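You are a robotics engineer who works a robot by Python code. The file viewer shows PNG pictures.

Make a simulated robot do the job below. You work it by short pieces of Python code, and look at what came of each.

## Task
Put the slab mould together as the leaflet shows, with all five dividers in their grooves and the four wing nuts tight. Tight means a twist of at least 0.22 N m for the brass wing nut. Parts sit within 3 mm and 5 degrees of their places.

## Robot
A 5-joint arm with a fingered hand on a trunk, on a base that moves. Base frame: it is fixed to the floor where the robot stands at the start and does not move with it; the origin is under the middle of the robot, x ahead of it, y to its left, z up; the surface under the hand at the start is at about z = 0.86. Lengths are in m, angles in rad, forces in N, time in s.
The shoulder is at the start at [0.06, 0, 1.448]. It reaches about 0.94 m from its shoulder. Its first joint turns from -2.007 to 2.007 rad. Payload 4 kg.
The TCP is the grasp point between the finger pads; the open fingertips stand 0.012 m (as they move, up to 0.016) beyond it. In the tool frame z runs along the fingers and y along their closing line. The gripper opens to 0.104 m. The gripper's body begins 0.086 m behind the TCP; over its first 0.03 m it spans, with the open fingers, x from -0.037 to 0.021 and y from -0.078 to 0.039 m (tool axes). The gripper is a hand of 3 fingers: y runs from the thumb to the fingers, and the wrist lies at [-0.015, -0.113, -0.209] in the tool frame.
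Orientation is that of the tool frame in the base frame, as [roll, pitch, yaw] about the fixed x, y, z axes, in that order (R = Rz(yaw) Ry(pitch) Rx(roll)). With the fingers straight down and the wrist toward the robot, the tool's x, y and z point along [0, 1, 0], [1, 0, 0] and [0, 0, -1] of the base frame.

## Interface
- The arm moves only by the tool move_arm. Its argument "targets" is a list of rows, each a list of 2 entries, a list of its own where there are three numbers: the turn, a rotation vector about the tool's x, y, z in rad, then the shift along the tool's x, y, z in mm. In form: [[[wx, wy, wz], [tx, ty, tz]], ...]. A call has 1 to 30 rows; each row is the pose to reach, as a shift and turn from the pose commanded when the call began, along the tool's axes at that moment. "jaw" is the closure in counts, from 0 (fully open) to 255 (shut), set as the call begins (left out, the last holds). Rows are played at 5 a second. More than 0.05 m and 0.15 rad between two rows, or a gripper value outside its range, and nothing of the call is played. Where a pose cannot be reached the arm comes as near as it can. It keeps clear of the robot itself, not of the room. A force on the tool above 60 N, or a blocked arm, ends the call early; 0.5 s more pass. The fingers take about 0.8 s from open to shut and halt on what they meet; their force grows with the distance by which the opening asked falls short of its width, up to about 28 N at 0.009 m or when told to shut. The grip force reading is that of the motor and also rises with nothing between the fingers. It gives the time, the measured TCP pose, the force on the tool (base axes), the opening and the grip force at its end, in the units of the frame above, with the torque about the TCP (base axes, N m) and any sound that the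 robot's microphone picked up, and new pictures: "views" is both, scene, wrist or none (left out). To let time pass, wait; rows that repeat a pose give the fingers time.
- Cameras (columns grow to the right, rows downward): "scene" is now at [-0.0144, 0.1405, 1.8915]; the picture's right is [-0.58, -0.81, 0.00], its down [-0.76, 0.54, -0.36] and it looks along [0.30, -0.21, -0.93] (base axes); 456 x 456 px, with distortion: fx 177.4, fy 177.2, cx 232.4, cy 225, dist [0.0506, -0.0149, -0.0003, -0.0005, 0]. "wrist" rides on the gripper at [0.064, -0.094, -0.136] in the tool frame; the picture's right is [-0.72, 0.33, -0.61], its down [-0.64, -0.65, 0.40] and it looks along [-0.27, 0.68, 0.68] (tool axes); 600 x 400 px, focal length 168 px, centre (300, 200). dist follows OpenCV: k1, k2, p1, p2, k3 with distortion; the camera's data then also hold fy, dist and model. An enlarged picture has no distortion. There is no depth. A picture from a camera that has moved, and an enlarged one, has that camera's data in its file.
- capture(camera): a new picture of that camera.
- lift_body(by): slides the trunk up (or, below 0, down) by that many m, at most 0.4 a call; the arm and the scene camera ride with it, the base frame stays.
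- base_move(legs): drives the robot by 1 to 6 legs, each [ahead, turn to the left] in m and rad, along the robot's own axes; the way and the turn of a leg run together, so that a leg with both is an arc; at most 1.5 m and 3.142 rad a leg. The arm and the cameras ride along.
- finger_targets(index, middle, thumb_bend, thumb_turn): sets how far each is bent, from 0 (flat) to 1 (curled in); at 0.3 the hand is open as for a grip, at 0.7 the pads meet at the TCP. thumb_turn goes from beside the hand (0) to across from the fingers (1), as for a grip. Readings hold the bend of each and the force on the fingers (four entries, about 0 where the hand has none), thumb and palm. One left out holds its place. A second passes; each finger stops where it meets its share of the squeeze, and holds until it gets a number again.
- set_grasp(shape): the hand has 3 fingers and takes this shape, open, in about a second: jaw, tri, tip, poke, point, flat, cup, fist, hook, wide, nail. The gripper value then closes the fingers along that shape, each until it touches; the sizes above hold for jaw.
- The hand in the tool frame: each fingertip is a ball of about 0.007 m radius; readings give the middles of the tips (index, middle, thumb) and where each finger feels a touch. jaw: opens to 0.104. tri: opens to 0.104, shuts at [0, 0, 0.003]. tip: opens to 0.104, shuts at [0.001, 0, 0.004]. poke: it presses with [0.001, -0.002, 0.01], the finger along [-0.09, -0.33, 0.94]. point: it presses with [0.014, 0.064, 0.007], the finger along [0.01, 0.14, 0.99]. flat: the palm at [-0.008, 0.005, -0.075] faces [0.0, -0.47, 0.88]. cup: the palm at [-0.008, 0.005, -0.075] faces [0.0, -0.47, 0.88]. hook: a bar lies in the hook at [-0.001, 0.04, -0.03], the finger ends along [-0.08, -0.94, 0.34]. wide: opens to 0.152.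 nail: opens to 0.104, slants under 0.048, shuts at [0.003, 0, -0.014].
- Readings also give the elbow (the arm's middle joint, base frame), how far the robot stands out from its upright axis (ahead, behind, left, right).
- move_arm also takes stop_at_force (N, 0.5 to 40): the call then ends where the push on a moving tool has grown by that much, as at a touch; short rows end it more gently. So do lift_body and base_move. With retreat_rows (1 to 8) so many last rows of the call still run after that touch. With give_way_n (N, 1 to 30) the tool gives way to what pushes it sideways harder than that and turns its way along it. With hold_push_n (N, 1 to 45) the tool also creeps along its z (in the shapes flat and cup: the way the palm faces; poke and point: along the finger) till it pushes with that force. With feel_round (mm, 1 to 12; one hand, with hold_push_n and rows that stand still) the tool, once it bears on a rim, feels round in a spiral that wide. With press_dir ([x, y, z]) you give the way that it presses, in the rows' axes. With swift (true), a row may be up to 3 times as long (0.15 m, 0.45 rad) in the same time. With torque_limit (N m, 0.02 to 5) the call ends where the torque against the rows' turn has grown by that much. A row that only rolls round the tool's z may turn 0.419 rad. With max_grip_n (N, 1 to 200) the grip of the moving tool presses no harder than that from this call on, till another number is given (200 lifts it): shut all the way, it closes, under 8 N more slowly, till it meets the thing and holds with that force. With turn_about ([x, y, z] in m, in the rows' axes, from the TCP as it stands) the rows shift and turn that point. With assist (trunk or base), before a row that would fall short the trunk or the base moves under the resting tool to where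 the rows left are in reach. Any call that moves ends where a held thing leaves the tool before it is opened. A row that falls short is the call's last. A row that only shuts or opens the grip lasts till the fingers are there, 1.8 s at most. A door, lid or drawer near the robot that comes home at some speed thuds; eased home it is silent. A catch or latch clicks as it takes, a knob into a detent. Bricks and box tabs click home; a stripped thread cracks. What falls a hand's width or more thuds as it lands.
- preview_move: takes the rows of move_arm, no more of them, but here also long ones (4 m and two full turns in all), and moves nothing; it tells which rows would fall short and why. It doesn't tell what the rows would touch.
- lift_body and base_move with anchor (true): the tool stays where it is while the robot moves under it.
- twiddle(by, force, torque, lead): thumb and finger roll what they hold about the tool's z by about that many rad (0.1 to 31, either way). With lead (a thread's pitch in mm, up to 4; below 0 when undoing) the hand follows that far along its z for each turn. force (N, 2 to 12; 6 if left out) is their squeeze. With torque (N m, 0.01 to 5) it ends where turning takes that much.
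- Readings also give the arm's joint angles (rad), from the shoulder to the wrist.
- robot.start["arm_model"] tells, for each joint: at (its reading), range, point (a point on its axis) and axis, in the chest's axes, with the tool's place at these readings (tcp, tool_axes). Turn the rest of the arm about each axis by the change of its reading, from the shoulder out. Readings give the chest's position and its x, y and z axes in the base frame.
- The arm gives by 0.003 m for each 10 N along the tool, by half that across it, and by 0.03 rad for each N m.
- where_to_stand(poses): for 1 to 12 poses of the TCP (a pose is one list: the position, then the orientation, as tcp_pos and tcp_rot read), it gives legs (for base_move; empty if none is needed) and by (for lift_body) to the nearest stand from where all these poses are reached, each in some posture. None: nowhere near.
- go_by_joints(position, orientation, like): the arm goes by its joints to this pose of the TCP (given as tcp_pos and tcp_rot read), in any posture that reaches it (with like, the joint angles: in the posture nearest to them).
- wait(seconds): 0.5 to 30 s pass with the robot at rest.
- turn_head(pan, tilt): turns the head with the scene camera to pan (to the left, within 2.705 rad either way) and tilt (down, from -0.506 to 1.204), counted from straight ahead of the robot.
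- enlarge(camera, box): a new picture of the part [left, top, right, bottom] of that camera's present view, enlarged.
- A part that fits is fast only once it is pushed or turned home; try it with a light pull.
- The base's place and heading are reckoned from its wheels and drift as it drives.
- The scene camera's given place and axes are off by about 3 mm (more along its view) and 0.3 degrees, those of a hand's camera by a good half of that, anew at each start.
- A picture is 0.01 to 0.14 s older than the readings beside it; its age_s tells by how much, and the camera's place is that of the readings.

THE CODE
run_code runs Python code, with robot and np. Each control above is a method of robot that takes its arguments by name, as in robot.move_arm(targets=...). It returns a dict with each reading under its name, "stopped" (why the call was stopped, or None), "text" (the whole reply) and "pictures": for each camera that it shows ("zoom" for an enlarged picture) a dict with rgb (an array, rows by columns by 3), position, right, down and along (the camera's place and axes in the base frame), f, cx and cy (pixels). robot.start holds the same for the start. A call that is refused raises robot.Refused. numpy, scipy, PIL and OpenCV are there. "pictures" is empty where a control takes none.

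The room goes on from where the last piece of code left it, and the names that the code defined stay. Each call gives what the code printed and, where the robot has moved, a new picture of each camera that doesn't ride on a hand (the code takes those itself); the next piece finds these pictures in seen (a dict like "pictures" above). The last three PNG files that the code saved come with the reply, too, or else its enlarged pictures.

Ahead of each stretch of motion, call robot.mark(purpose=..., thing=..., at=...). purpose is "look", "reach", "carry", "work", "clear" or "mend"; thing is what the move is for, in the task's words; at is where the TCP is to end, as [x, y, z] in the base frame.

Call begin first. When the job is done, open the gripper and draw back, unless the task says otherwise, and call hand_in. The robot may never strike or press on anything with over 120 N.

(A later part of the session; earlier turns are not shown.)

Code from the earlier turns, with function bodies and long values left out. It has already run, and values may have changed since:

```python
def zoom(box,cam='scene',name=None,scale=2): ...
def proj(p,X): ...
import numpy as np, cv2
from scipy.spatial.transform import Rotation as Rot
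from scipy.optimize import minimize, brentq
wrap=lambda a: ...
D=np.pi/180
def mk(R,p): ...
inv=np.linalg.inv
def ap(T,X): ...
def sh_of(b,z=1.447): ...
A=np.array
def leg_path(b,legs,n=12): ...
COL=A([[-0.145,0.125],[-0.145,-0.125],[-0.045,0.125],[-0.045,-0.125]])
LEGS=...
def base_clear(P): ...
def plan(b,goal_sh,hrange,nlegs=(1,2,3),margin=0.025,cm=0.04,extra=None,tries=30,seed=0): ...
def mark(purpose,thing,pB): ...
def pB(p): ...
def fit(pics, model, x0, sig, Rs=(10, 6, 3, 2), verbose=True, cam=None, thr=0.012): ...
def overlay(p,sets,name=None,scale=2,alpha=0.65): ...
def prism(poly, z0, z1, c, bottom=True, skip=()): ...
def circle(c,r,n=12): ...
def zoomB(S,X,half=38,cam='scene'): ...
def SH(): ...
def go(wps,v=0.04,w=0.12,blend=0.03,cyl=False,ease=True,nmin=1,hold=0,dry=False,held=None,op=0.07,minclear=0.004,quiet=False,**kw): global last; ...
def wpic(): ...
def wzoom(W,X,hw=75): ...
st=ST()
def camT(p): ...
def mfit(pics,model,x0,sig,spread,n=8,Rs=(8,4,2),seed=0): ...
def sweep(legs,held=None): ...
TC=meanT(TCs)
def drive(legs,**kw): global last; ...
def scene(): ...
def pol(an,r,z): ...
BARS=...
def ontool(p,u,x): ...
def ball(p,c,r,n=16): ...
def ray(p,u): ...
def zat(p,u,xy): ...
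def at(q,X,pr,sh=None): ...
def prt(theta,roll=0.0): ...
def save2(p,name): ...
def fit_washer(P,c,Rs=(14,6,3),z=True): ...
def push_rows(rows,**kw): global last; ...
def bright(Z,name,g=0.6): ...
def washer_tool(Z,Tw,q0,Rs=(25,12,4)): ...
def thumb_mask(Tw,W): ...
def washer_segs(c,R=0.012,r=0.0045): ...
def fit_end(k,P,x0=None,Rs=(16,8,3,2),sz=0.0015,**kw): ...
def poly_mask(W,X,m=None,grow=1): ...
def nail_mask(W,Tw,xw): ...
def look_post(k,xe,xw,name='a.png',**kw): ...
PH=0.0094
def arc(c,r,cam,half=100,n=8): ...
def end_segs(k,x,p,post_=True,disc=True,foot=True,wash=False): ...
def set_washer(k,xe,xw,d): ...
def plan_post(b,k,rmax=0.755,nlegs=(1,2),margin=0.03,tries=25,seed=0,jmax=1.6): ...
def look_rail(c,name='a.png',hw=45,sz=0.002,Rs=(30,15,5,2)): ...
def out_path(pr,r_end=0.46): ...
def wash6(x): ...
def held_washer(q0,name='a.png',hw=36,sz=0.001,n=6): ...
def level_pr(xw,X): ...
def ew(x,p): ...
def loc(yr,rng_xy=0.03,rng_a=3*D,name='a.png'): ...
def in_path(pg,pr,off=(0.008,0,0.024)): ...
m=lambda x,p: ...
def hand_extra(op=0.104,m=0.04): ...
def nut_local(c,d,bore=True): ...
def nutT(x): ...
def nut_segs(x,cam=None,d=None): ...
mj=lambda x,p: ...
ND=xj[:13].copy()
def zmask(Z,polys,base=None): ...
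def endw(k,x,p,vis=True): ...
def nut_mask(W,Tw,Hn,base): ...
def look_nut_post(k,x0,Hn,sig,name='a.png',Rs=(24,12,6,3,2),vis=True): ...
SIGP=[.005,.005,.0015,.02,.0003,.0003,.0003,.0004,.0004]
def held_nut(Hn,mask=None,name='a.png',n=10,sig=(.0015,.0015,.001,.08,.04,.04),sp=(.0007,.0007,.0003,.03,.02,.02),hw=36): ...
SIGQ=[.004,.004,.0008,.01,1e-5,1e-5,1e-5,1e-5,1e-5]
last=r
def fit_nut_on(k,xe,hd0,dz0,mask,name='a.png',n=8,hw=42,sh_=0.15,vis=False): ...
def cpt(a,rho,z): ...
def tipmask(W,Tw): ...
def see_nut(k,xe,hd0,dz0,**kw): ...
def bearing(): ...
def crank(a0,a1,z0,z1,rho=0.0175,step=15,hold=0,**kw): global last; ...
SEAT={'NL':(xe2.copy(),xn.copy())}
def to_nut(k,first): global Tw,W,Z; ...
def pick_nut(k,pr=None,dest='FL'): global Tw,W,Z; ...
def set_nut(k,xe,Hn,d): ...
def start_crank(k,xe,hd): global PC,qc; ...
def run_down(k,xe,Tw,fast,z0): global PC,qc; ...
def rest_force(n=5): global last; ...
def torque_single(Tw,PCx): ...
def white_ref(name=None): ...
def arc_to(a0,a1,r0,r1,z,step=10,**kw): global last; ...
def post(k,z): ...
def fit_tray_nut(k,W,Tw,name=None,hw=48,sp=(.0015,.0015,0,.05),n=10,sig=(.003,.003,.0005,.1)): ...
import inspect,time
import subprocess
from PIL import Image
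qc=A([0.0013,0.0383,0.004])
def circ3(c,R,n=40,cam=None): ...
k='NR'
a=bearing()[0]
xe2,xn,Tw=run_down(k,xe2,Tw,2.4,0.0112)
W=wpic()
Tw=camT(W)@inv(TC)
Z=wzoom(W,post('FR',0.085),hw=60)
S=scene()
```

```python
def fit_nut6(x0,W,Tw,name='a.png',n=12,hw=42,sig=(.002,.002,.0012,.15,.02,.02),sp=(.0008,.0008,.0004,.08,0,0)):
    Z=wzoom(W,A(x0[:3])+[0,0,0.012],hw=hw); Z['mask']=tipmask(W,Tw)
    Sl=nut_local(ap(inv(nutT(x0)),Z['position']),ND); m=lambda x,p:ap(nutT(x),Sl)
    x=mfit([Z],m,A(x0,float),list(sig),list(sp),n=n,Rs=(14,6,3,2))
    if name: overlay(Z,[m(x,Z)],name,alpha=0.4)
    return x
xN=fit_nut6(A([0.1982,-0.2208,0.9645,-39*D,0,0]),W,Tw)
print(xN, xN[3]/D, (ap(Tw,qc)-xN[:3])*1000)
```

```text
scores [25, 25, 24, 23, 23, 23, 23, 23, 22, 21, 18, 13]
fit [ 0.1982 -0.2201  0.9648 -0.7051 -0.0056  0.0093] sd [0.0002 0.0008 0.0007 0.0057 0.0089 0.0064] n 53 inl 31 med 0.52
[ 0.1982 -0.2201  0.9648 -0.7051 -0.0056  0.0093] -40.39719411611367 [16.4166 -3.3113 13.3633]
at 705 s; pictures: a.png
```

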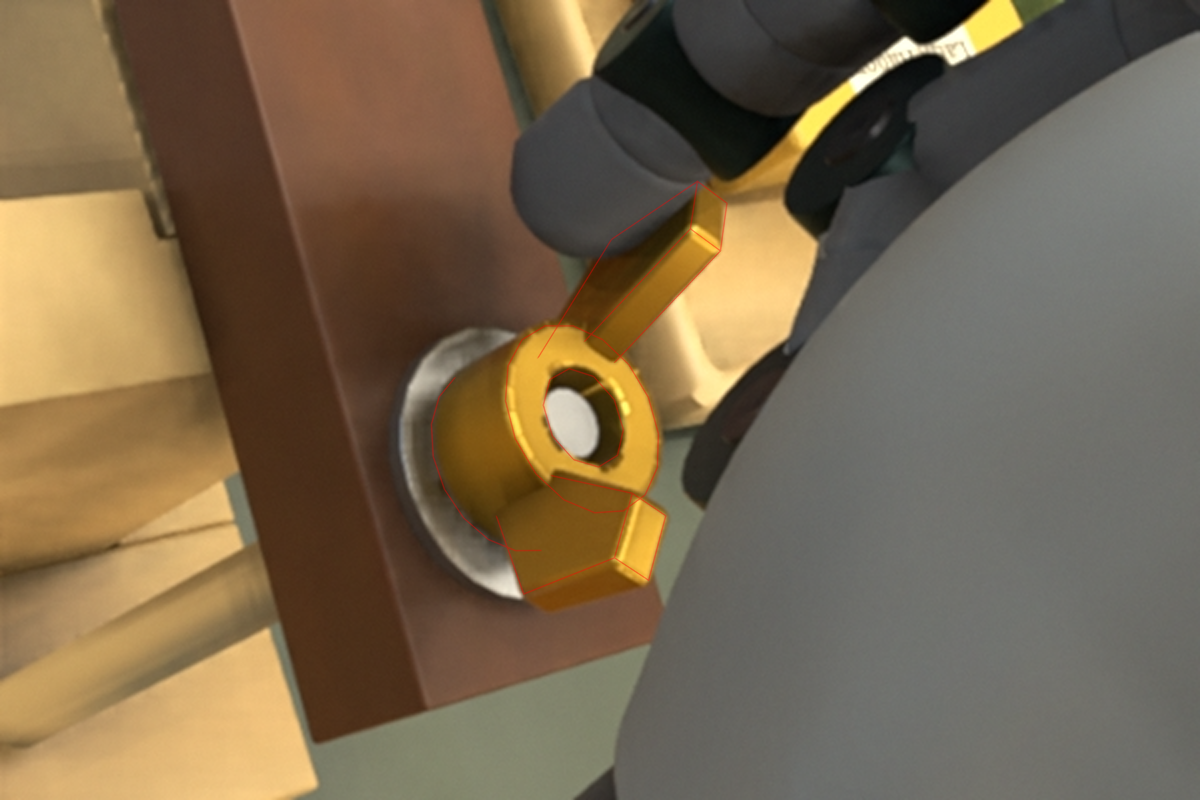

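```python
Z=wzoom(W,post('FR',0.097),hw=24); Image.fromarray(bright(Z['rgb']) if False else Z['rgb']).resize((1200,800),Image.BICUBIC).save('c.png')
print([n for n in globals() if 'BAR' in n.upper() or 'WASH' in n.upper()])
print(subprocess.run("cd /workdir/runs/start0; grep -n 'def ' lib1[5-9].py lib2[01].py | cut -c1-150",shell=True,capture_output=True,text=True).stdout)
```

```text
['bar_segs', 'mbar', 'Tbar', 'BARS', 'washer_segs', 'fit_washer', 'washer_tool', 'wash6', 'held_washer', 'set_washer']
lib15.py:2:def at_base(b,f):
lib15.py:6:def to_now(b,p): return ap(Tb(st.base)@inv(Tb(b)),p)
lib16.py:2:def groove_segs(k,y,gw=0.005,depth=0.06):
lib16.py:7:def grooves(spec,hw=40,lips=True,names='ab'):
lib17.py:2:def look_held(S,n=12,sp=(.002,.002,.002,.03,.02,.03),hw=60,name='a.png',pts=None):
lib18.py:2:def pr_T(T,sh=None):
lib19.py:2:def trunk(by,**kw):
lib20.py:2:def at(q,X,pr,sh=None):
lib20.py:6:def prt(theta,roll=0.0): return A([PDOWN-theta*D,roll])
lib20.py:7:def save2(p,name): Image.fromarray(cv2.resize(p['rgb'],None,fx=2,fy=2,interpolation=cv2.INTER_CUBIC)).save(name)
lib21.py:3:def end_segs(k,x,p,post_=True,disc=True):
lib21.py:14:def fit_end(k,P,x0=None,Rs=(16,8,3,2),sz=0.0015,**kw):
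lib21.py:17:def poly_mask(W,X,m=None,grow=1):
at 705 s; pictures: c.png
```

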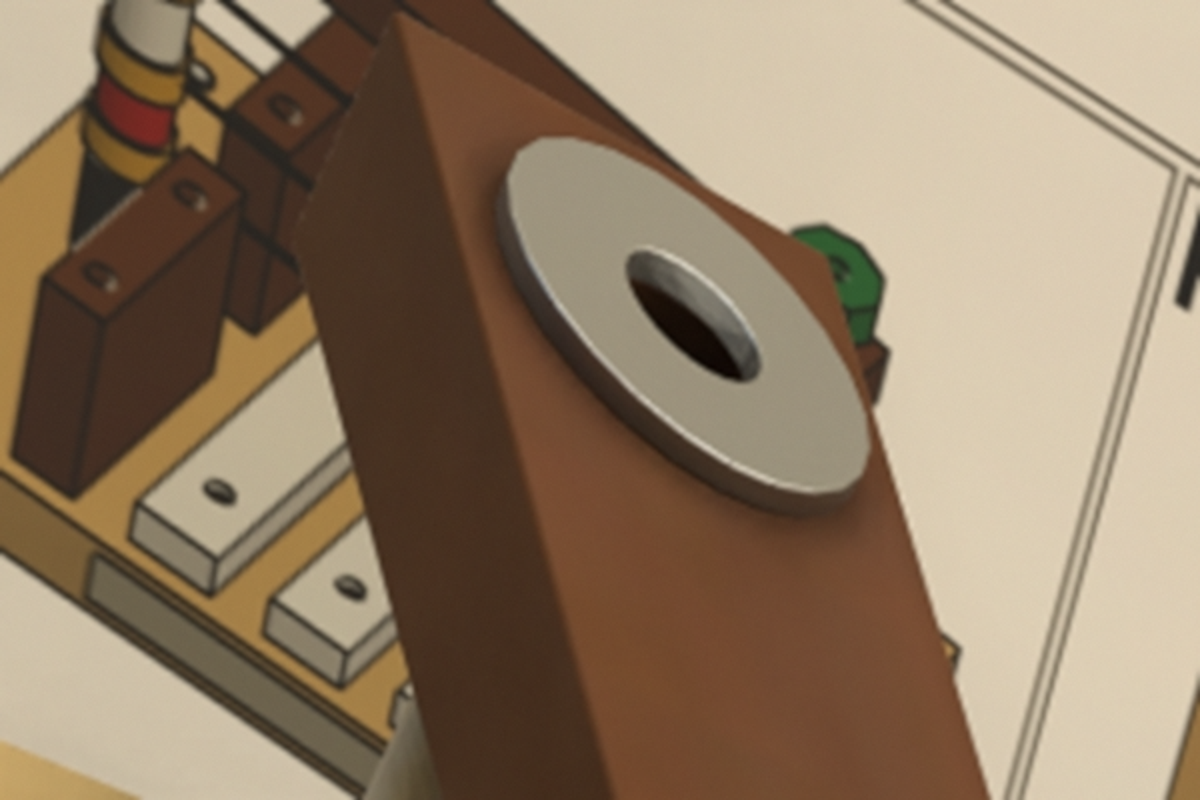

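```python
st.p=Tw[:3,3].copy(); PC=xN[:3]+[0,0,0.0079]; a=bearing()[0]; print(bearing())
mark('mend','wing nut',at(qc,cpt(0,0.0175,0.0062),st.pr)[0])
r=crank(a,357,0.0055,0.0064,rho=0.0175,step=15,stop_at_force=7)
print(bearing())
xe2,xn,Tw=see_nut(k,xe2,(bearing()[0]+30)*D,-0.007,n=14,sh_=0.3)
W=wpic(); Z=wzoom(W,post('FR',0.085),hw=45); Image.fromarray(Z['rgb']).resize((1200,800),Image.BICUBIC).save('c.png')
```

```text
(np.float64(-11.563462004001426), np.float64(0.016715310805387146), np.float64(0.005464356977345042))
tcp [ 0.1886 -0.1951  0.9821] rpy [ -0.17  -1.75 -47.85] base [-0.324   0.2649] 52.61 chest z 1.3101 {'time_s': 710.1, 'stopped': None, 'wrist_force': [-1.7, -1.9, -0.7], 'wrist_torque': [-0.02, 0.03, -0.1], 'opening': 0.0636, 'grip_force': 0.0, 'finger forces': [2.4, 0.0, 0.0, 0.0, 0.0, 0.0]}
   touch : [[0.0031, 0.0363, 0.004], None, None]
   joints allow a turn about the tool's z of : [0.0, 0.0]
(np.float64(-2.9999999996768567), np.float64(0.017500000000091248), np.float64(0.006400000000000072))
scores [26, 26, 24, 23] foot below tip 7.4 mm heading 14.4 tilt [ 0.3 -0.5] off [ 0. -0.] post [ 0.1986 -0.2207  0.9721]
at 710 s; pictures: scene, a.png, c.png
```

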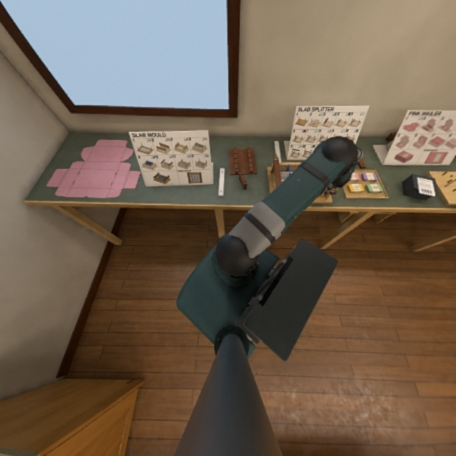

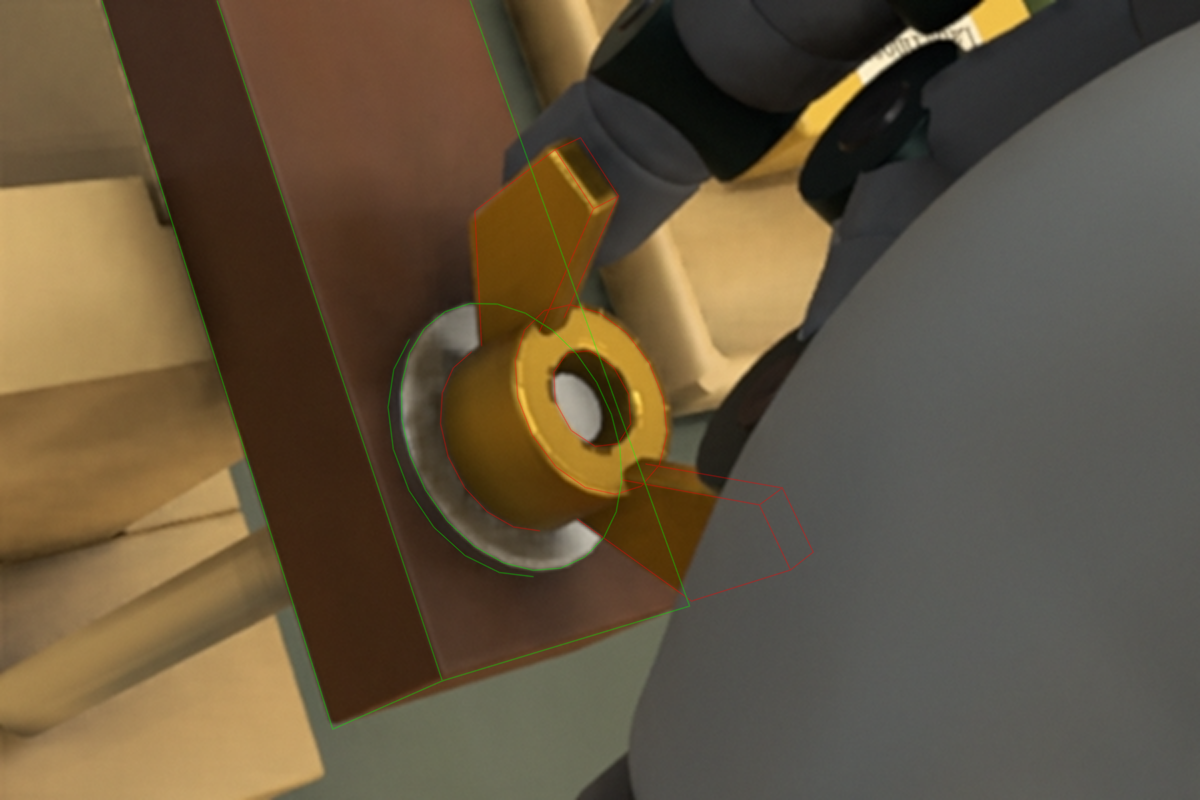

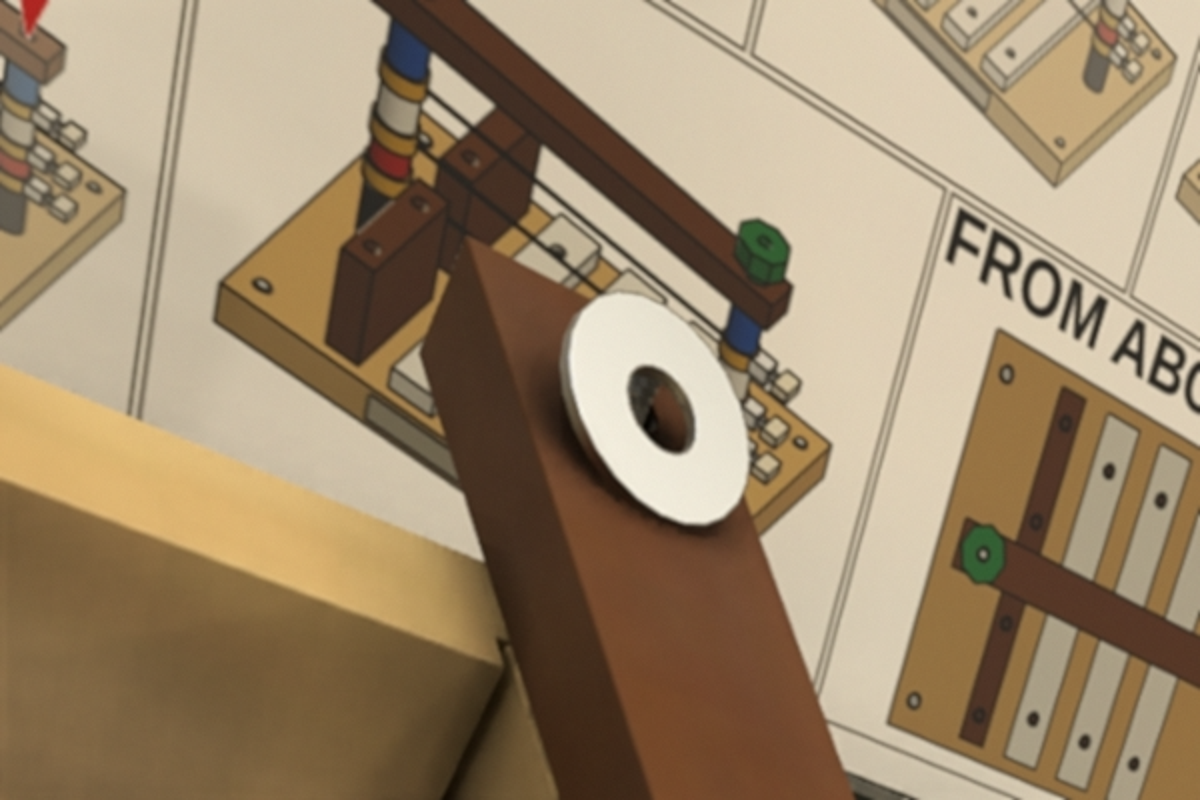

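```python
S=scene(); u=proj(S,post('FR',0.09)); print(u)
Zs=pB(zoom([int(u[0]-12),int(u[1]-12),int(u[0]+12),int(u[1]+12)],cam='scene')); save2(Zs,'a.png')
W=wpic(); Z=wzoom(W,post('FR',0.090),hw=24); save2(Z,'c.png')
print(BARS)
```

```text
[324.0276 157.6343]
[[[-0.0149 -0.1395  0.    ]
  [ 0.0149 -0.1395  0.    ]]

 [[-0.0149 -0.1395 -0.0154]
  [-0.0149 -0.1395  0.    ]]

 [[ 0.0149 -0.1395  0.    ]
  [ 0.0149  0.1395  0.    ]]

 [[ 0.0149  0.1395  0.    ]
  [-0.0149  0.1395  0.    ]]

 [[-0.0149  0.1395  0.    ]
  [-0.0149 -0.1395  0.    ]]

 [[-0.0149  0.1395 -0.0154]
  [-0.0149 -0.1395 -0.0154]]

 [[-0.0149  0.1395 -0.0154]
  [-0.0149  0.1395  0.    ]]

 [[ 0.0049  0.1222  0.    ]
  [ 0.0042  0.1246  0.    ]]

 [[ 0.0042  0.1246  0.    ]
  [ 0.0024  0.1264  0.    ]]

 [[ 0.0024  0.1264  0.    ]
  [ 0.      0.127   0.    ]]

 [[ 0.      0.127   0.    ]
  [-0.0024  0.1264  0.    ]]

 [[-0.0024  0.1264  0.    ]
  [-0.0042  0.1246  0.    ]]

 [[-0.0042  0.1246  0.    ]
  [-0.0049  0.1222  0.    ]]

 [[-0.0049  0.1222  0.    ]
  [-0.0042  0.1198  0.    ]]

 [[-0.0042  0.1198  0.    ]
  [-0.0024  0.118   0.    ]]

 [[-0.0024  0.118   0.    ]
  [-0.      0.1174  0.    ]]

 [[-0.      0.1174  0.    ]
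  [ 0.0024  0.118   0.    ]]

 [[ 0.0024  0.118   0.    ]
  [ 0.0042  0.1198  0.    ]]

 [[ 0.0042  0.1198  0.    ]
  [ 0.0049  0.1222  0.    ]]

 [[ 0.0049 -0.1222  0.    ]
  [ 0.0042 -0.1198  0.    ]]

 [[ 0.0042 -0.1198  0.    ]
  [ 0.0024 -0.118   0.    ]]

 [[ 0.0024 -0.118   0.    ]
  [ 0.     -0.1174  0.    ]]

 [[ 0.     -0.1174  0.    ]
  [-0.0024 -0.118   0.    ]]

 [[-0.0024 -0.118   0.    ]
  [-0.0042 -0.1198  0.    ]]

 [[-0.0042 -0.1198  0.    ]
  [-0.0049 -0.1222  0.    ]]

 [[-0.0049 -0.1222  0.    ]
  [-0.0042 -0.1246  0.    ]]

 [[-0.0042 -0.1246  0.    ]
  [-0.0024 -0.1264  0.    ]]

 [[-0.0024 -0.1264  0.    ]
  [-0.     -0.127   0.    ]]

 [[-0.     -0.127   0.    ]
  [ 0.0024 -0.1264  0.    ]]

 [[ 0.0024 -0.1264  0.    ]
  [ 0.0042 -0.1246  0.    ]]

 [[ 0.0042 -0.1246  0.    ]
  [ 0.0049 -0.1222  0.    ]]]
at 710 s; pictures: a.png, c.png
```

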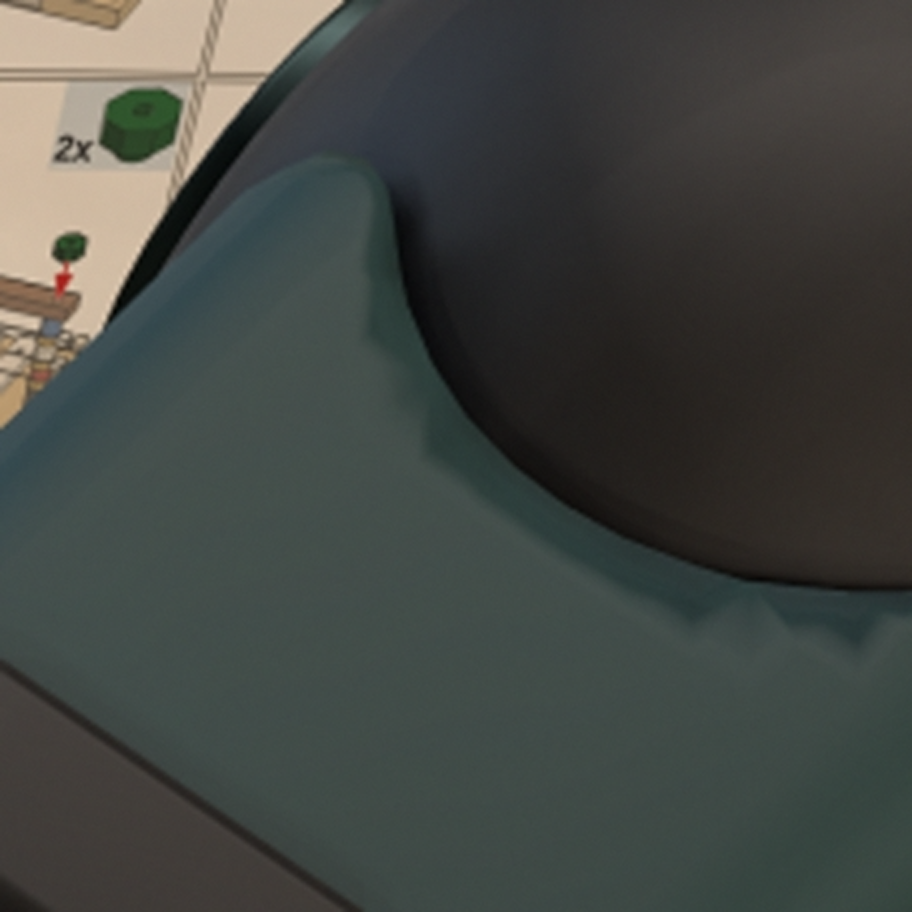

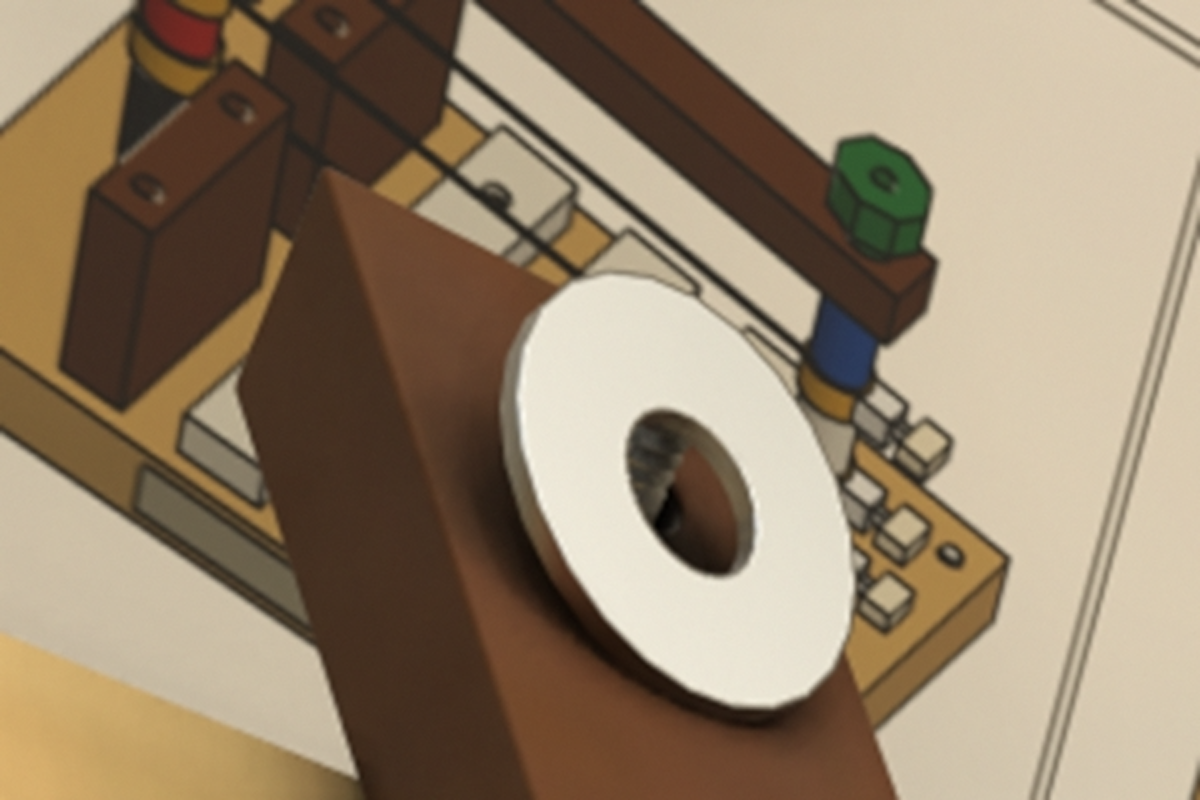

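```python
Tw=camT(W)@inv(TC)
Za=wzoom(W,post('FR',0.088),hw=45); Zb=wzoom(W,post('NR',0.085)+[0.04,0,0],hw=60); Zc=wzoom(W,post('NR',0.085)+[0.15,0,0],hw=60)
for z in (Za,Zb,Zc): z['mask']=tipmask(W,Tw)
def barT(x): # origin: top centre of near hole; x along the bar
    return mk(Rot.from_euler('zyx',[x[3],-x[4],x[5]][::1]).as_matrix(),x[:3])
def barm(x,p):
    T=barT(x); c=ap(inv(T),p['position'])
    return ap(T,prism([(-0.0173,-0.0149),(0.2617,-0.0149),(0.2617,0.0149),(-0.0173,0.0149)],-0.0154,0,c,True))
xb=mfit([Za,Zb,Zc],barm,A([0.1986,-0.2207,0.9721-0.0094,0.008,0.015,0]),[.002,.002,.001,.01,.03,.01],[.0005,.0005,.0002,.002,.01,0],n=8,Rs=(24,10,4,2))
print('far end lift mm',xb[4]*244)
def wm(x,p):
    T=mk(Rot.from_euler('xy',x[3:5]).as_matrix(),x[:3]); c=ap(inv(T),p['position']); b=A([0,0,-0.0018])
    return ap(T,np.vstack([washer_segs(np.zeros(3)),arc(b,0.012,c,70,8),arc(b,0.0045,-c,60,4)]))
hF=ap(barT(xb),[0.2444,0,0]); print('far hole',hF,'post',post('FR',0.0948)-post('NR',0.0948)+[0.1986,-0.2207,0.9721])
Zw=wzoom(W,hF+[0,0,0.004],hw=24)
xw=mfit([Zw],wm,A([*(hF+[-0.004,0,0.005]),0,-0.3]),[.004,.003,.003,.2,.2],[.002,.0015,.0015,.1,.1],n=24,Rs=(40,16,6,3))
print('washer - hole',(xw[:3]-hF)*1000,xw[3:]/D)
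pF=post('FR',0.0948)-post('NR',0.0948)+[0.1986,-0.2207,0.9721]
overlay(Zw,[barm(xb,Zw),wm(xw,Zw),np.vstack([circle(pF,0.003,12),circle(hF,0.0049,12)])],'c.png',alpha=0.5)
overlay(Zb,[barm(xb,Zb)],'a.png',alpha=0.5)
```

```text
scores [189, 189, 188, 188, 185, 181, 180, 164]
fit [ 0.2016 -0.2211  0.9624  0.0064 -0.0019  0.0011] sd [0.0004 0.0004 0.0005 0.0018 0.0021 0.0025] n 215 inl 211 med 0.14
far end lift mm -0.4562725906439911
far hole [ 0.446  -0.2195  0.9619] post [ 0.443  -0.217   0.9721]
scores [33, 33, 33, 33, 32, 32, 32, 32, 32, 30, 20, 18, 17, 15, 12, 12, 11, 10, 10, 9, 7, 6, 6, 5]
fit [ 0.4336 -0.2186  0.9694  0.0549 -0.4883] sd [0.001  0.0005 0.0005 0.0072 0.0072] n 62 inl 44 med 0.49
washer - hole [-12.3465   0.9613   7.4455] [  3.1481 -27.9758]
at 710 s; pictures: c.png, a.png
```

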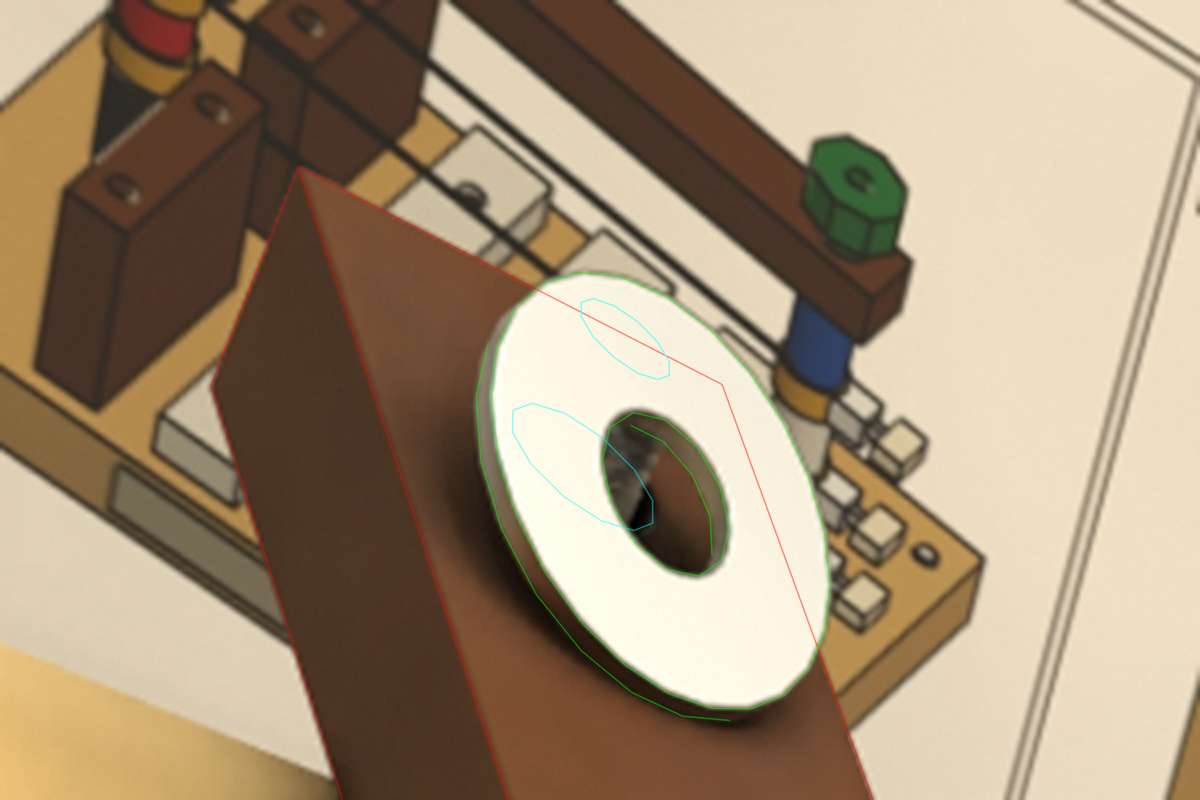

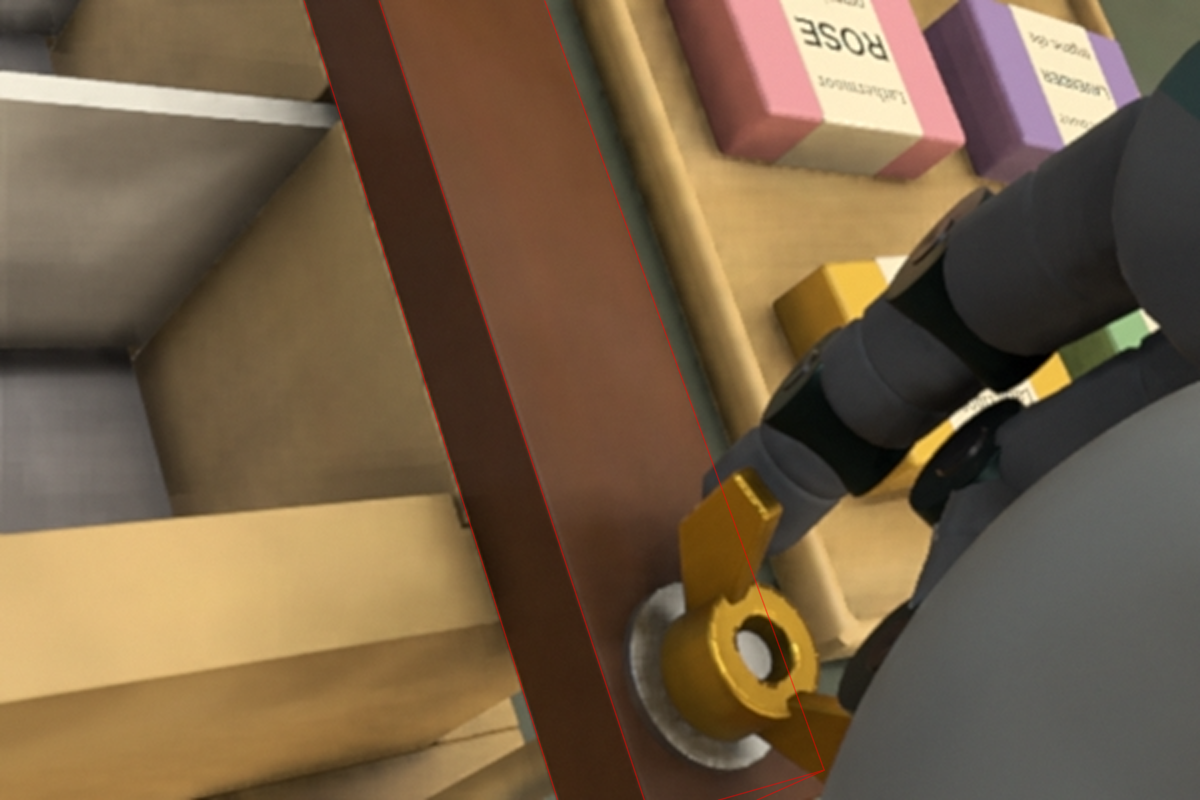

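```python
SEAT['NR']=dict(capture=5.3,turned=1429,heading=14.4)
sh=SH()
mark('mend','washer',post('FR',0.11))
a=bearing()[0]
p1=at(qc,cpt(a-14,0.019,0.012),st.pr)[0]
dv=post('FR',0)[:2]-sh[:2]; print(np.linalg.norm(dv),np.arctan2(dv[1],dv[0])/D)
for jm in (1.75,):
    lg=plan_post(st.base,'FR',rmax=0.715,margin=0.04,jmax=jm,tries=30)
    P=leg_path(st.base,lg,6); print(np.c_[P[:,:2],P[:,2]/D].round(3))
```

```text
0.9000205424203626 -36.01609719204096
FR legs [[0.199, -1.557]] end [-0.146  0.29 ] hd -36.6 clear 0.040 col 0.245 cost 3.4 r 0.715 j1 0.08
[[ -0.324   0.265  52.567]
 [ -0.301   0.289  37.701]
 [ -0.272   0.306  22.836]
 [ -0.24    0.314   7.971]
 [ -0.207   0.315  -6.895]
 [ -0.175   0.307 -21.76 ]
 [ -0.146   0.29  -36.626]]
at 710 s; pictures: none, as the robot has not moved
```

```python
for g in ([-0.20,0.12],[-0.17,0.17]):
    lg2=plan(st.base,g,(20*D,68*D),nlegs=(2,),margin=0.04,cm=0.04,tries=14)
    P=leg_path(st.base,lg2,3); print(np.c_[P[:,:2],P[:,2]/D].round(3)); print(np.linalg.norm(post('FR',0)[:2]-g))
bA=leg_path(st.base,lg,1)[-1]
_=plan(bA,[0.119,0.754],(-110*D,-20*D),nlegs=(2,),margin=0.03,cm=0.035,tries=12)
bB=P[-1]
_=plan(bB,[0.119,0.754],(-110*D,-20*D),nlegs=(2,),margin=0.03,cm=0.035,tries=12)
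```

```text
legs [[-0.59, 0.314], [0.51, -0.883]] end [-0.256  0.099] hd 20.0 clear 0.218 col 0.390 cost 6.8
[[-0.324  0.265 52.567]
 [-0.435  0.103 58.572]
 [-0.529 -0.07  64.578]
 [-0.604 -0.251 70.583]
 [-0.525 -0.102 53.722]
 [-0.405  0.019 36.861]
 [-0.256  0.099 20.   ]]
0.7233013744488406
legs [[-0.525, -0.402], [0.541, -0.166]] end [-0.226  0.149] hd 20.0 clear 0.107 col 0.364 cost 6.4
[[-0.324  0.265 52.567]
 [-0.439  0.134 44.883]
 [-0.571  0.019 37.2  ]
 [-0.717 -0.077 29.517]
 [-0.558  0.008 26.344]
 [-0.394  0.083 23.172]
 [-0.226  0.149 20.   ]]
0.7223249802694883
at 710 s; pictures: none, as the robot has not moved
```

```python
print(LEGS, COL.min(0),COL.max(0))
t0=time.time()
for g in ([0.116,0.753],[0.11,0.78]):
    l3=plan(bA,g,(-110*D,-10*D),nlegs=(2,3),margin=0.03,cm=0.03,tries=14)
    if l3 is not None:
        P=leg_path(bA,l3,2); print(np.c_[P[:,:2],P[:,2]/D].round(3))
print(time.time()-t0)
```

```text
[(0.2, 0.245, 0.41, 0.456), (0.2, 0.245, -0.645, -0.598), (0.2, 0.25, 1.48, 1.53), (-2, -0.85, 0.95, 2), (-3, -1.15, -1, 0.4), (-1, 1, 1.58, 2), (0.2, 0.25, -1.72, -1.62)] [-0.145 -0.125] [-0.045  0.125]
legs [[-0.275, 1.35], [0.595, 0.432], [0.132, -1.719]] end [0.066 0.786] hd -33.0 clear 0.030 col 0.042 cost 10.2
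[[ -0.146   0.29  -36.626]
 [ -0.275   0.33    2.055]
 [ -0.401   0.281  40.736]
 [ -0.198   0.498  53.107]
 [ -0.046   0.753  65.479]
 [  0.002   0.795  16.232]
 [  0.066   0.786 -33.015]]
legs [[-0.226, -1.494], [-0.533, 0.52], [0.21, 0.989]] end [0.061 0.815] hd -35.7 clear 0.029 col 0.030 cost 9.2
[[  -0.146    0.29   -36.626]
 [  -0.204    0.384  -79.412]
 [  -0.184    0.492 -122.199]
 [  -0.072    0.734 -107.305]
 [  -0.027    0.996  -92.411]
 [  -0.006    0.894  -64.066]
 [   0.061    0.815  -35.721]]
6.685900449752808
at 710 s; pictures: none, as the robot has not moved
```

```python
def plan2(b,n1,n2,goal,rmax=0.735,tries=30,seed=0,margin=0.035,cm=0.035,jmax=1.6,hr=(-100*D,-15*D)):
    rng=np.random.default_rng(seed); res=[]; P0=post('FR',0)[:2]; n=n1+n2
    f=lambda x:np.sqrt((x[0::2]/0.25)**2+(x[1::2]/0.7)**2+1e-4).sum()
    def eq(x): return sh_of(leg_path(b,x.reshape(-1,2),1)[-1])[:2]-A(goal)
    def iq(x):
        L=x.reshape(-1,2); P=leg_path(b,L,10); c,col=base_clear(P[1:]); Q=P[10*n1]; d=P0-sh_of(Q)[:2]; hm=sum(hr)/2
        return np.concatenate([c-margin,col-cm,[rmax-np.linalg.norm(d)],[jmax-abs(wrap(np.arctan2(d[1],d[0])-Q[2]))],[(hr[1]-hr[0])/2-abs(wrap(P[-1,2]-hm))]])
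    for t in range(tries):
        x0=np.c_[rng.uniform(-.6,.6,n),rng.uniform(-1.8,1.8,n)].ravel()
        r=minimize(f,x0,method='SLSQP',bounds=[(-1.5,1.5),(-3.1,3.1)]*n,constraints=[{'type':'eq','fun':eq},{'type':'ineq','fun':iq}],options={'maxiter':80})
        if np.abs(eq(r.x)).max()<1e-3 and iq(r.x).min()>-3e-3: res.append((r.fun,r.x.reshape(-1,2)))
    res.sort(key=lambda t:t[0]); return res
for n1,n2 in ((1,2),(2,2),(1,3)):
    res=plan2(st.base,n1,n2,[0.112,0.775],tries=24)
    for c,L in res[:2]:
        P=leg_path(st.base,L,1); print(n1,n2,round(c,1),L.round(2).tolist(),np.c_[P[:,:2],P[:,2]/D].round(2).tolist())
```

```text
1 2 13.7 [[0.21, -2.74], [-0.96, 2.74], [0.96, -1.18]] [[-0.32, 0.27, 52.57], [-0.19, 0.2, -104.58], [-0.8, 0.5, 52.38], [0.05, 0.79, -15.0]]
2 2 8.9 [[-0.07, 1.07], [-0.34, -0.59], [0.84, -0.09], [0.21, -1.58]] [[-0.32, 0.27, 52.57], [-0.33, 0.2, 113.82], [-0.29, -0.13, 80.29], [-0.11, 0.69, 75.29], [0.05, 0.79, -15.0]]
2 2 8.9 [[-0.07, 1.07], [-0.34, -0.59], [0.84, -0.09], [0.21, -1.58]] [[-0.32, 0.27, 52.57], [-0.33, 0.2, 113.82], [-0.29, -0.13, 80.28], [-0.11, 0.69, 75.29], [0.05, 0.79, -15.0]]
1 3 8.4 [[0.2, -1.31], [-0.22, 1.23], [0.52, 0.41], [0.18, -1.51]] [[-0.32, 0.27, 52.57], [-0.15, 0.31, -22.32], [-0.35, 0.27, 48.21], [-0.09, 0.72, 71.64], [0.05, 0.79, -15.0]]
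1 3 8.4 [[0.2, -1.31], [-0.22, 1.23], [0.52, 0.41], [0.18, -1.51]] [[-0.32, 0.27, 52.57], [-0.15, 0.31, -22.32], [-0.35, 0.27, 48.2], [-0.09, 0.72, 71.65], [0.05, 0.79, -15.0]]
at 710 s; pictures: none, as the robot has not moved
```

```python
res=plan2(st.base,2,2,[0.112,0.775],tries=24,rmax=0.725,jmax=1.68); L=res[0][1]; print(L.round(3), np.c_[leg_path(st.base,L,1)].round(3))
sh=SH(); hd=st.base[2]/D
a=bearing()[0]
p1=at(qc,cpt(a-14,0.019,0.013),st.pr)[0]
r=go([(p1,None),(p1+[0,0,0.025],None),(pol(hd-97,0.44,1.045),prt(0))],v=0.045,cyl=True,op=0.063,blend=0.008)
sweep(L[:2])
```

```text
[[-0.049  1.065]
 [-0.354 -0.51 ]
 [ 0.852 -0.215]
 [ 0.195 -1.52 ]] [[-0.324  0.265  0.917]
 [-0.33   0.219  1.983]
 [-0.275 -0.127  1.473]
 [-0.102  0.706  1.258]
 [ 0.054  0.791 -0.262]]
rows 9 Lmax 0.590 qmin [ 1.73  0.51  1.34 -0.39 -0.01] qmax [1.76 1.07 2.37 0.06 0.  ] {}
tcp [0.0266 0.0061 1.043 ] rpy [  0.11  -0.26 -46.65] base [-0.324   0.2652] 52.61 chest z 1.3101 {'time_s': 712.7, 'stopped': None, 'wrist_force': [0.4, 0.1, 0.4], 'wrist_torque': [0.03, 0.01, -0.01], 'opening': 0.0636, 'grip_force': 0.0, 'finger forces': [0.1, 0.0, 0.0, 0.1, 0.0, 0.1]}
   joints allow a turn about the tool's z of : [0.0, 0.0]
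  meas-cmd mm [-0.  1. -2.] deg [-0.11 -0.26 -0.25] q [ 1.73   0.515  2.372 -0.396  0.003]
sweep {'mould leaflet': 0.256, 'splitter leaflet': 0.369, 'mailer leaflet': 0.567, 'wall': 0.542, 'frame': 0.579} hand ends [ 0.16  -0.163  1.045]
at 713 s; pictures: scene
```

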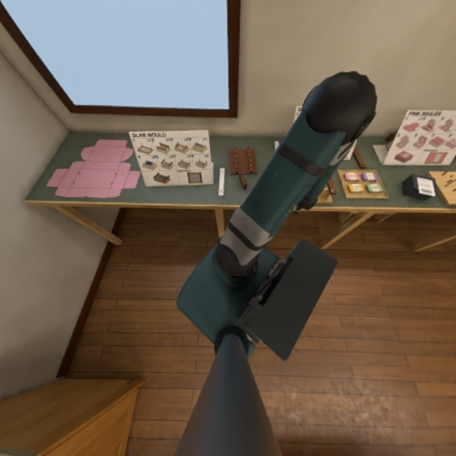

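```python
r=drive(L[:2])
S=loc((-0.75,0.45),name=None)
dv=post('FR',0)[:2]-SH()[:2]; print(np.linalg.norm(dv),np.arctan2(dv[1],dv[0])/D)
save2(S,'a.png')
```

```text
odometry minus plan mm [10.6  6.8] deg 1.05
tcp [ 0.1598 -0.1638  1.0443] rpy [ -0.06  -0.03 -14.64] base [-0.2749 -0.1267] 84.39 chest z 1.3096 {'time_s': 718.0, 'stopped': None, 'wrist_force': [-0.2, 0.3, -0.8], 'opening': 0.0636, 'grip_force': 0.0}
fit [-0.0057 -0.0048 -0.0113] sd [0.0002 0.0004 0.0005] n 422 inl 226 med 0.94
  seen offset mm [-5.7 -4.8] deg -0.65
[-0.2693 -0.1218] 85.04 [-0.2641 -0.0621  1.3096] clear [0.343]
0.7212257314105903 -12.337165462354081
at 718 s; pictures: scene, a.png
```

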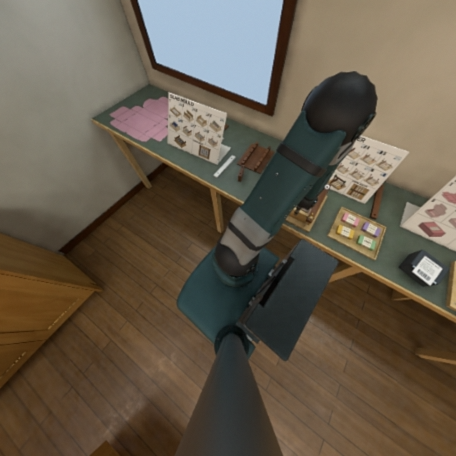

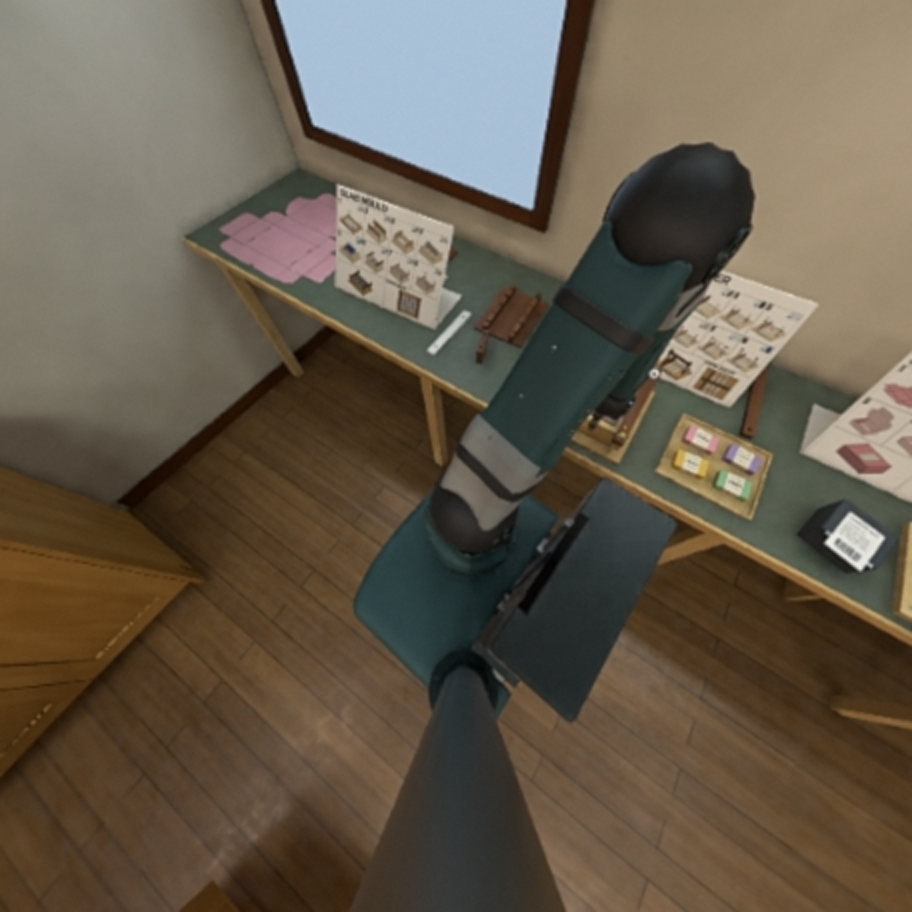

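```python
sh=SH(); qc=A([0.0013,0.0383,0.004])
p1,pr=at(qc,post('FR',0.0948-PH+0.032)+[-0.030,0,0],prt(-6))
mark('mend','washer',p1+[0.015,0,-0.023])
r=go([(p1+[-0.03,0.005,0.03],pr),(p1,pr)],v=0.05,cyl=True,op=0.063,blend=0.02)
W=wpic(); Tw=camT(W)@inv(TC)
k='FR'
def look_lean(x0e,xw0,name='a.png',n=16,Rs=(24,12,6,3,2),sp=(.0015,.0015,.001,.08,.08)):
    global W,Tw,Zw
    W=wpic(); Tw=camT(W)@inv(TC); m0=tipmask(W,Tw)
    Zp=wzoom(W,x0e[:3]-[0.005,0,0.004],hw=45); Zq=wzoom(W,x0e[:3]+[-0.06,0,-0.015],hw=75)
    Tq=mk(Rot.from_euler('xy',xw0[3:5]).as_matrix(),xw0[:3]); mk_=poly_mask(W,ap(Tq,circle([0,0,0],0.0135,16)[:,0]),m0.copy())
    Zp['mask']=Zq['mask']=mk_
    xe=fit([Zp,Zq],lambda x,p:end_segs(k,x,p,False,False),x0e,[.005,.005,.0015,.02,1e-5,1e-5,1e-5],Rs)
    Zw=wzoom(W,xw0[:3]+xe[:3]-x0e[:3],hw=36); Zw['mask']=m0
    x1=xw0.copy(); x1[:3]+=xe[:3]-x0e[:3]
    xw=mfit([Zw],wm,x1,[.004,.003,.002,.2,.2],list(sp),n=n,Rs=(24,10,4,2))
    overlay(Zw,[end_segs(k,xe,Zw,True,True,False),wm(xw,Zw),circ3(ap(Tw,qc),0.007,cam=Zw['position'])],name,alpha=0.4)
    print('washer - post top',((xw[:3]-xe[:3])*1000).round(1),'tilt',(xw[3:]/D).round(1),'ball - post top',((ap(Tw,qc)-xe[:3])*1000).round(1))
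    return xe,xw
x0e=A([*post('FR',0.0948),0.008,0,-0.0004,PH]); xw0=A([*(post('FR',0.0948)+[-0.0123,0.0005,-0.002]),0.055,-0.488])
xeF,xwF=look_lean(x0e,xw0)
```

```text
rows 7 Lmax 0.570 qmin [ 1.73  0.54  1.45 -0.34 -0.  ] qmax [1.74 0.98 2.31 0.17 0.  ] {}
tcp [ 0.3733 -0.2083  1.0037] rpy [  0.06   5.99 -14.32] base [-0.2683 -0.1216] 85.04 chest z 1.3097 {'time_s': 719.9, 'stopped': None, 'wrist_force': [1.0, 0.5, -0.6], 'wrist_torque': [0.03, 0.0, -0.01], 'opening': 0.0636, 'grip_force': 0.1, 'finger forces': [0.1, 0.1, 0.0, 0.1, 0.1, 0.0]}
   joints allow a turn about the tool's z of : [0.0, 0.0]
  meas-cmd mm [-0.3 -0.2  0.3] deg [ 0.05 -0.02 -0.1 ] q [1.733 0.983 1.447 0.171 0.002]
fit [ 0.4446 -0.2155  0.9731  0.0078  0.     -0.0004  0.0094] sd [0.0003 0.0002 0.0004 0.0007 0.     0.     0.    ] n 150 inl 149 med 0.12
scores [33, 33, 33, 33, 33, 33, 33, 33, 33, 33, 33, 33, 33, 33, 32, 31]
fit [ 0.4318 -0.2146  0.9721  0.0635 -0.4719] sd [0.0006 0.0004 0.0009 0.0188 0.0175] n 43 inl 39 med 0.18
washer - post top [-12.8   0.9  -1.1] tilt [  3.6 -27. ] ball - post top [-33.1  -1.9  23.1]
at 720 s; pictures: scene, a.png
```

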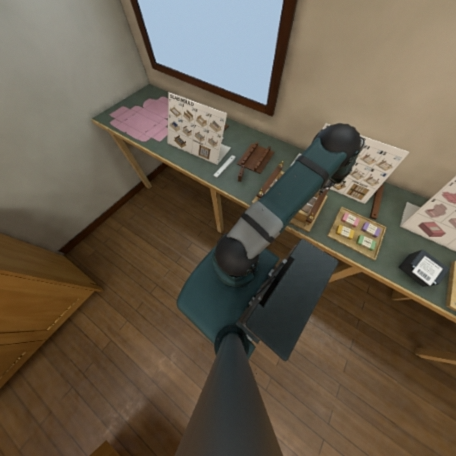

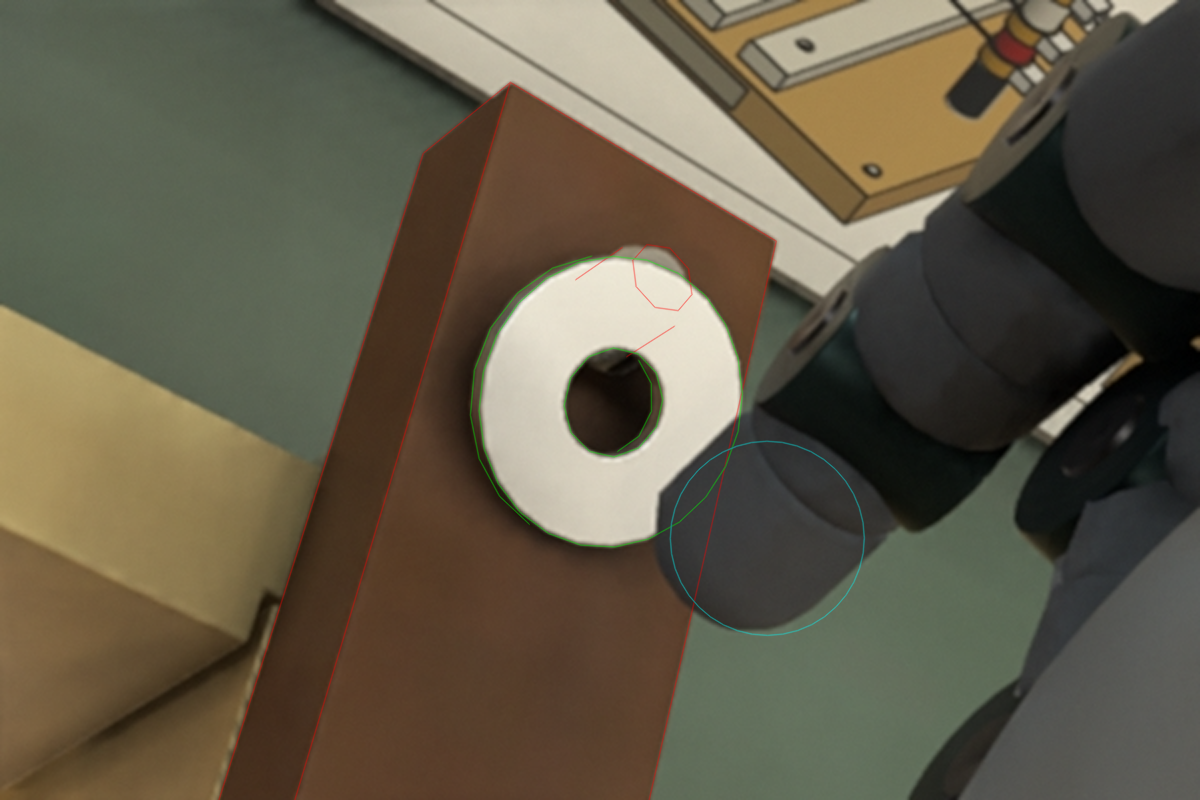

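```python
st.p=Tw[:3,3].copy(); P0=xeF[:3].copy()
g=lambda x,y,z:(at(qc,P0+A([x,y,z])/1000,st.pr)[0],None)
r=go([g(-30.5,0.6,8),g(-28,0.8,1.0)],v=0.007,op=0.063,blend=0.004,quiet=True)
xeF,xwF=look_lean(xeF,xwF,n=6,Rs=(12,6,3,2),sp=(.0005,.0005,.0003,.03,.03))
```

```text
fit [ 0.4445 -0.2155  0.9721  0.0076  0.     -0.0004  0.0094] sd [0.0003 0.0002 0.0004 0.001  0.     0.     0.    ] n 132 inl 130 med 0.18
scores [17, 16, 14, 14, 13, 12]
fit [ 0.4319 -0.2146  0.9707  0.0852 -0.4665] sd [0.001  0.0007 0.0012 0.0304 0.0267] n 25 inl 23 med 0.28
washer - post top [-12.6   0.9  -1.4] tilt [  4.9 -26.7] ball - post top [-28.8   0.2   0.4]
at 721 s; pictures: scene, a.png
```

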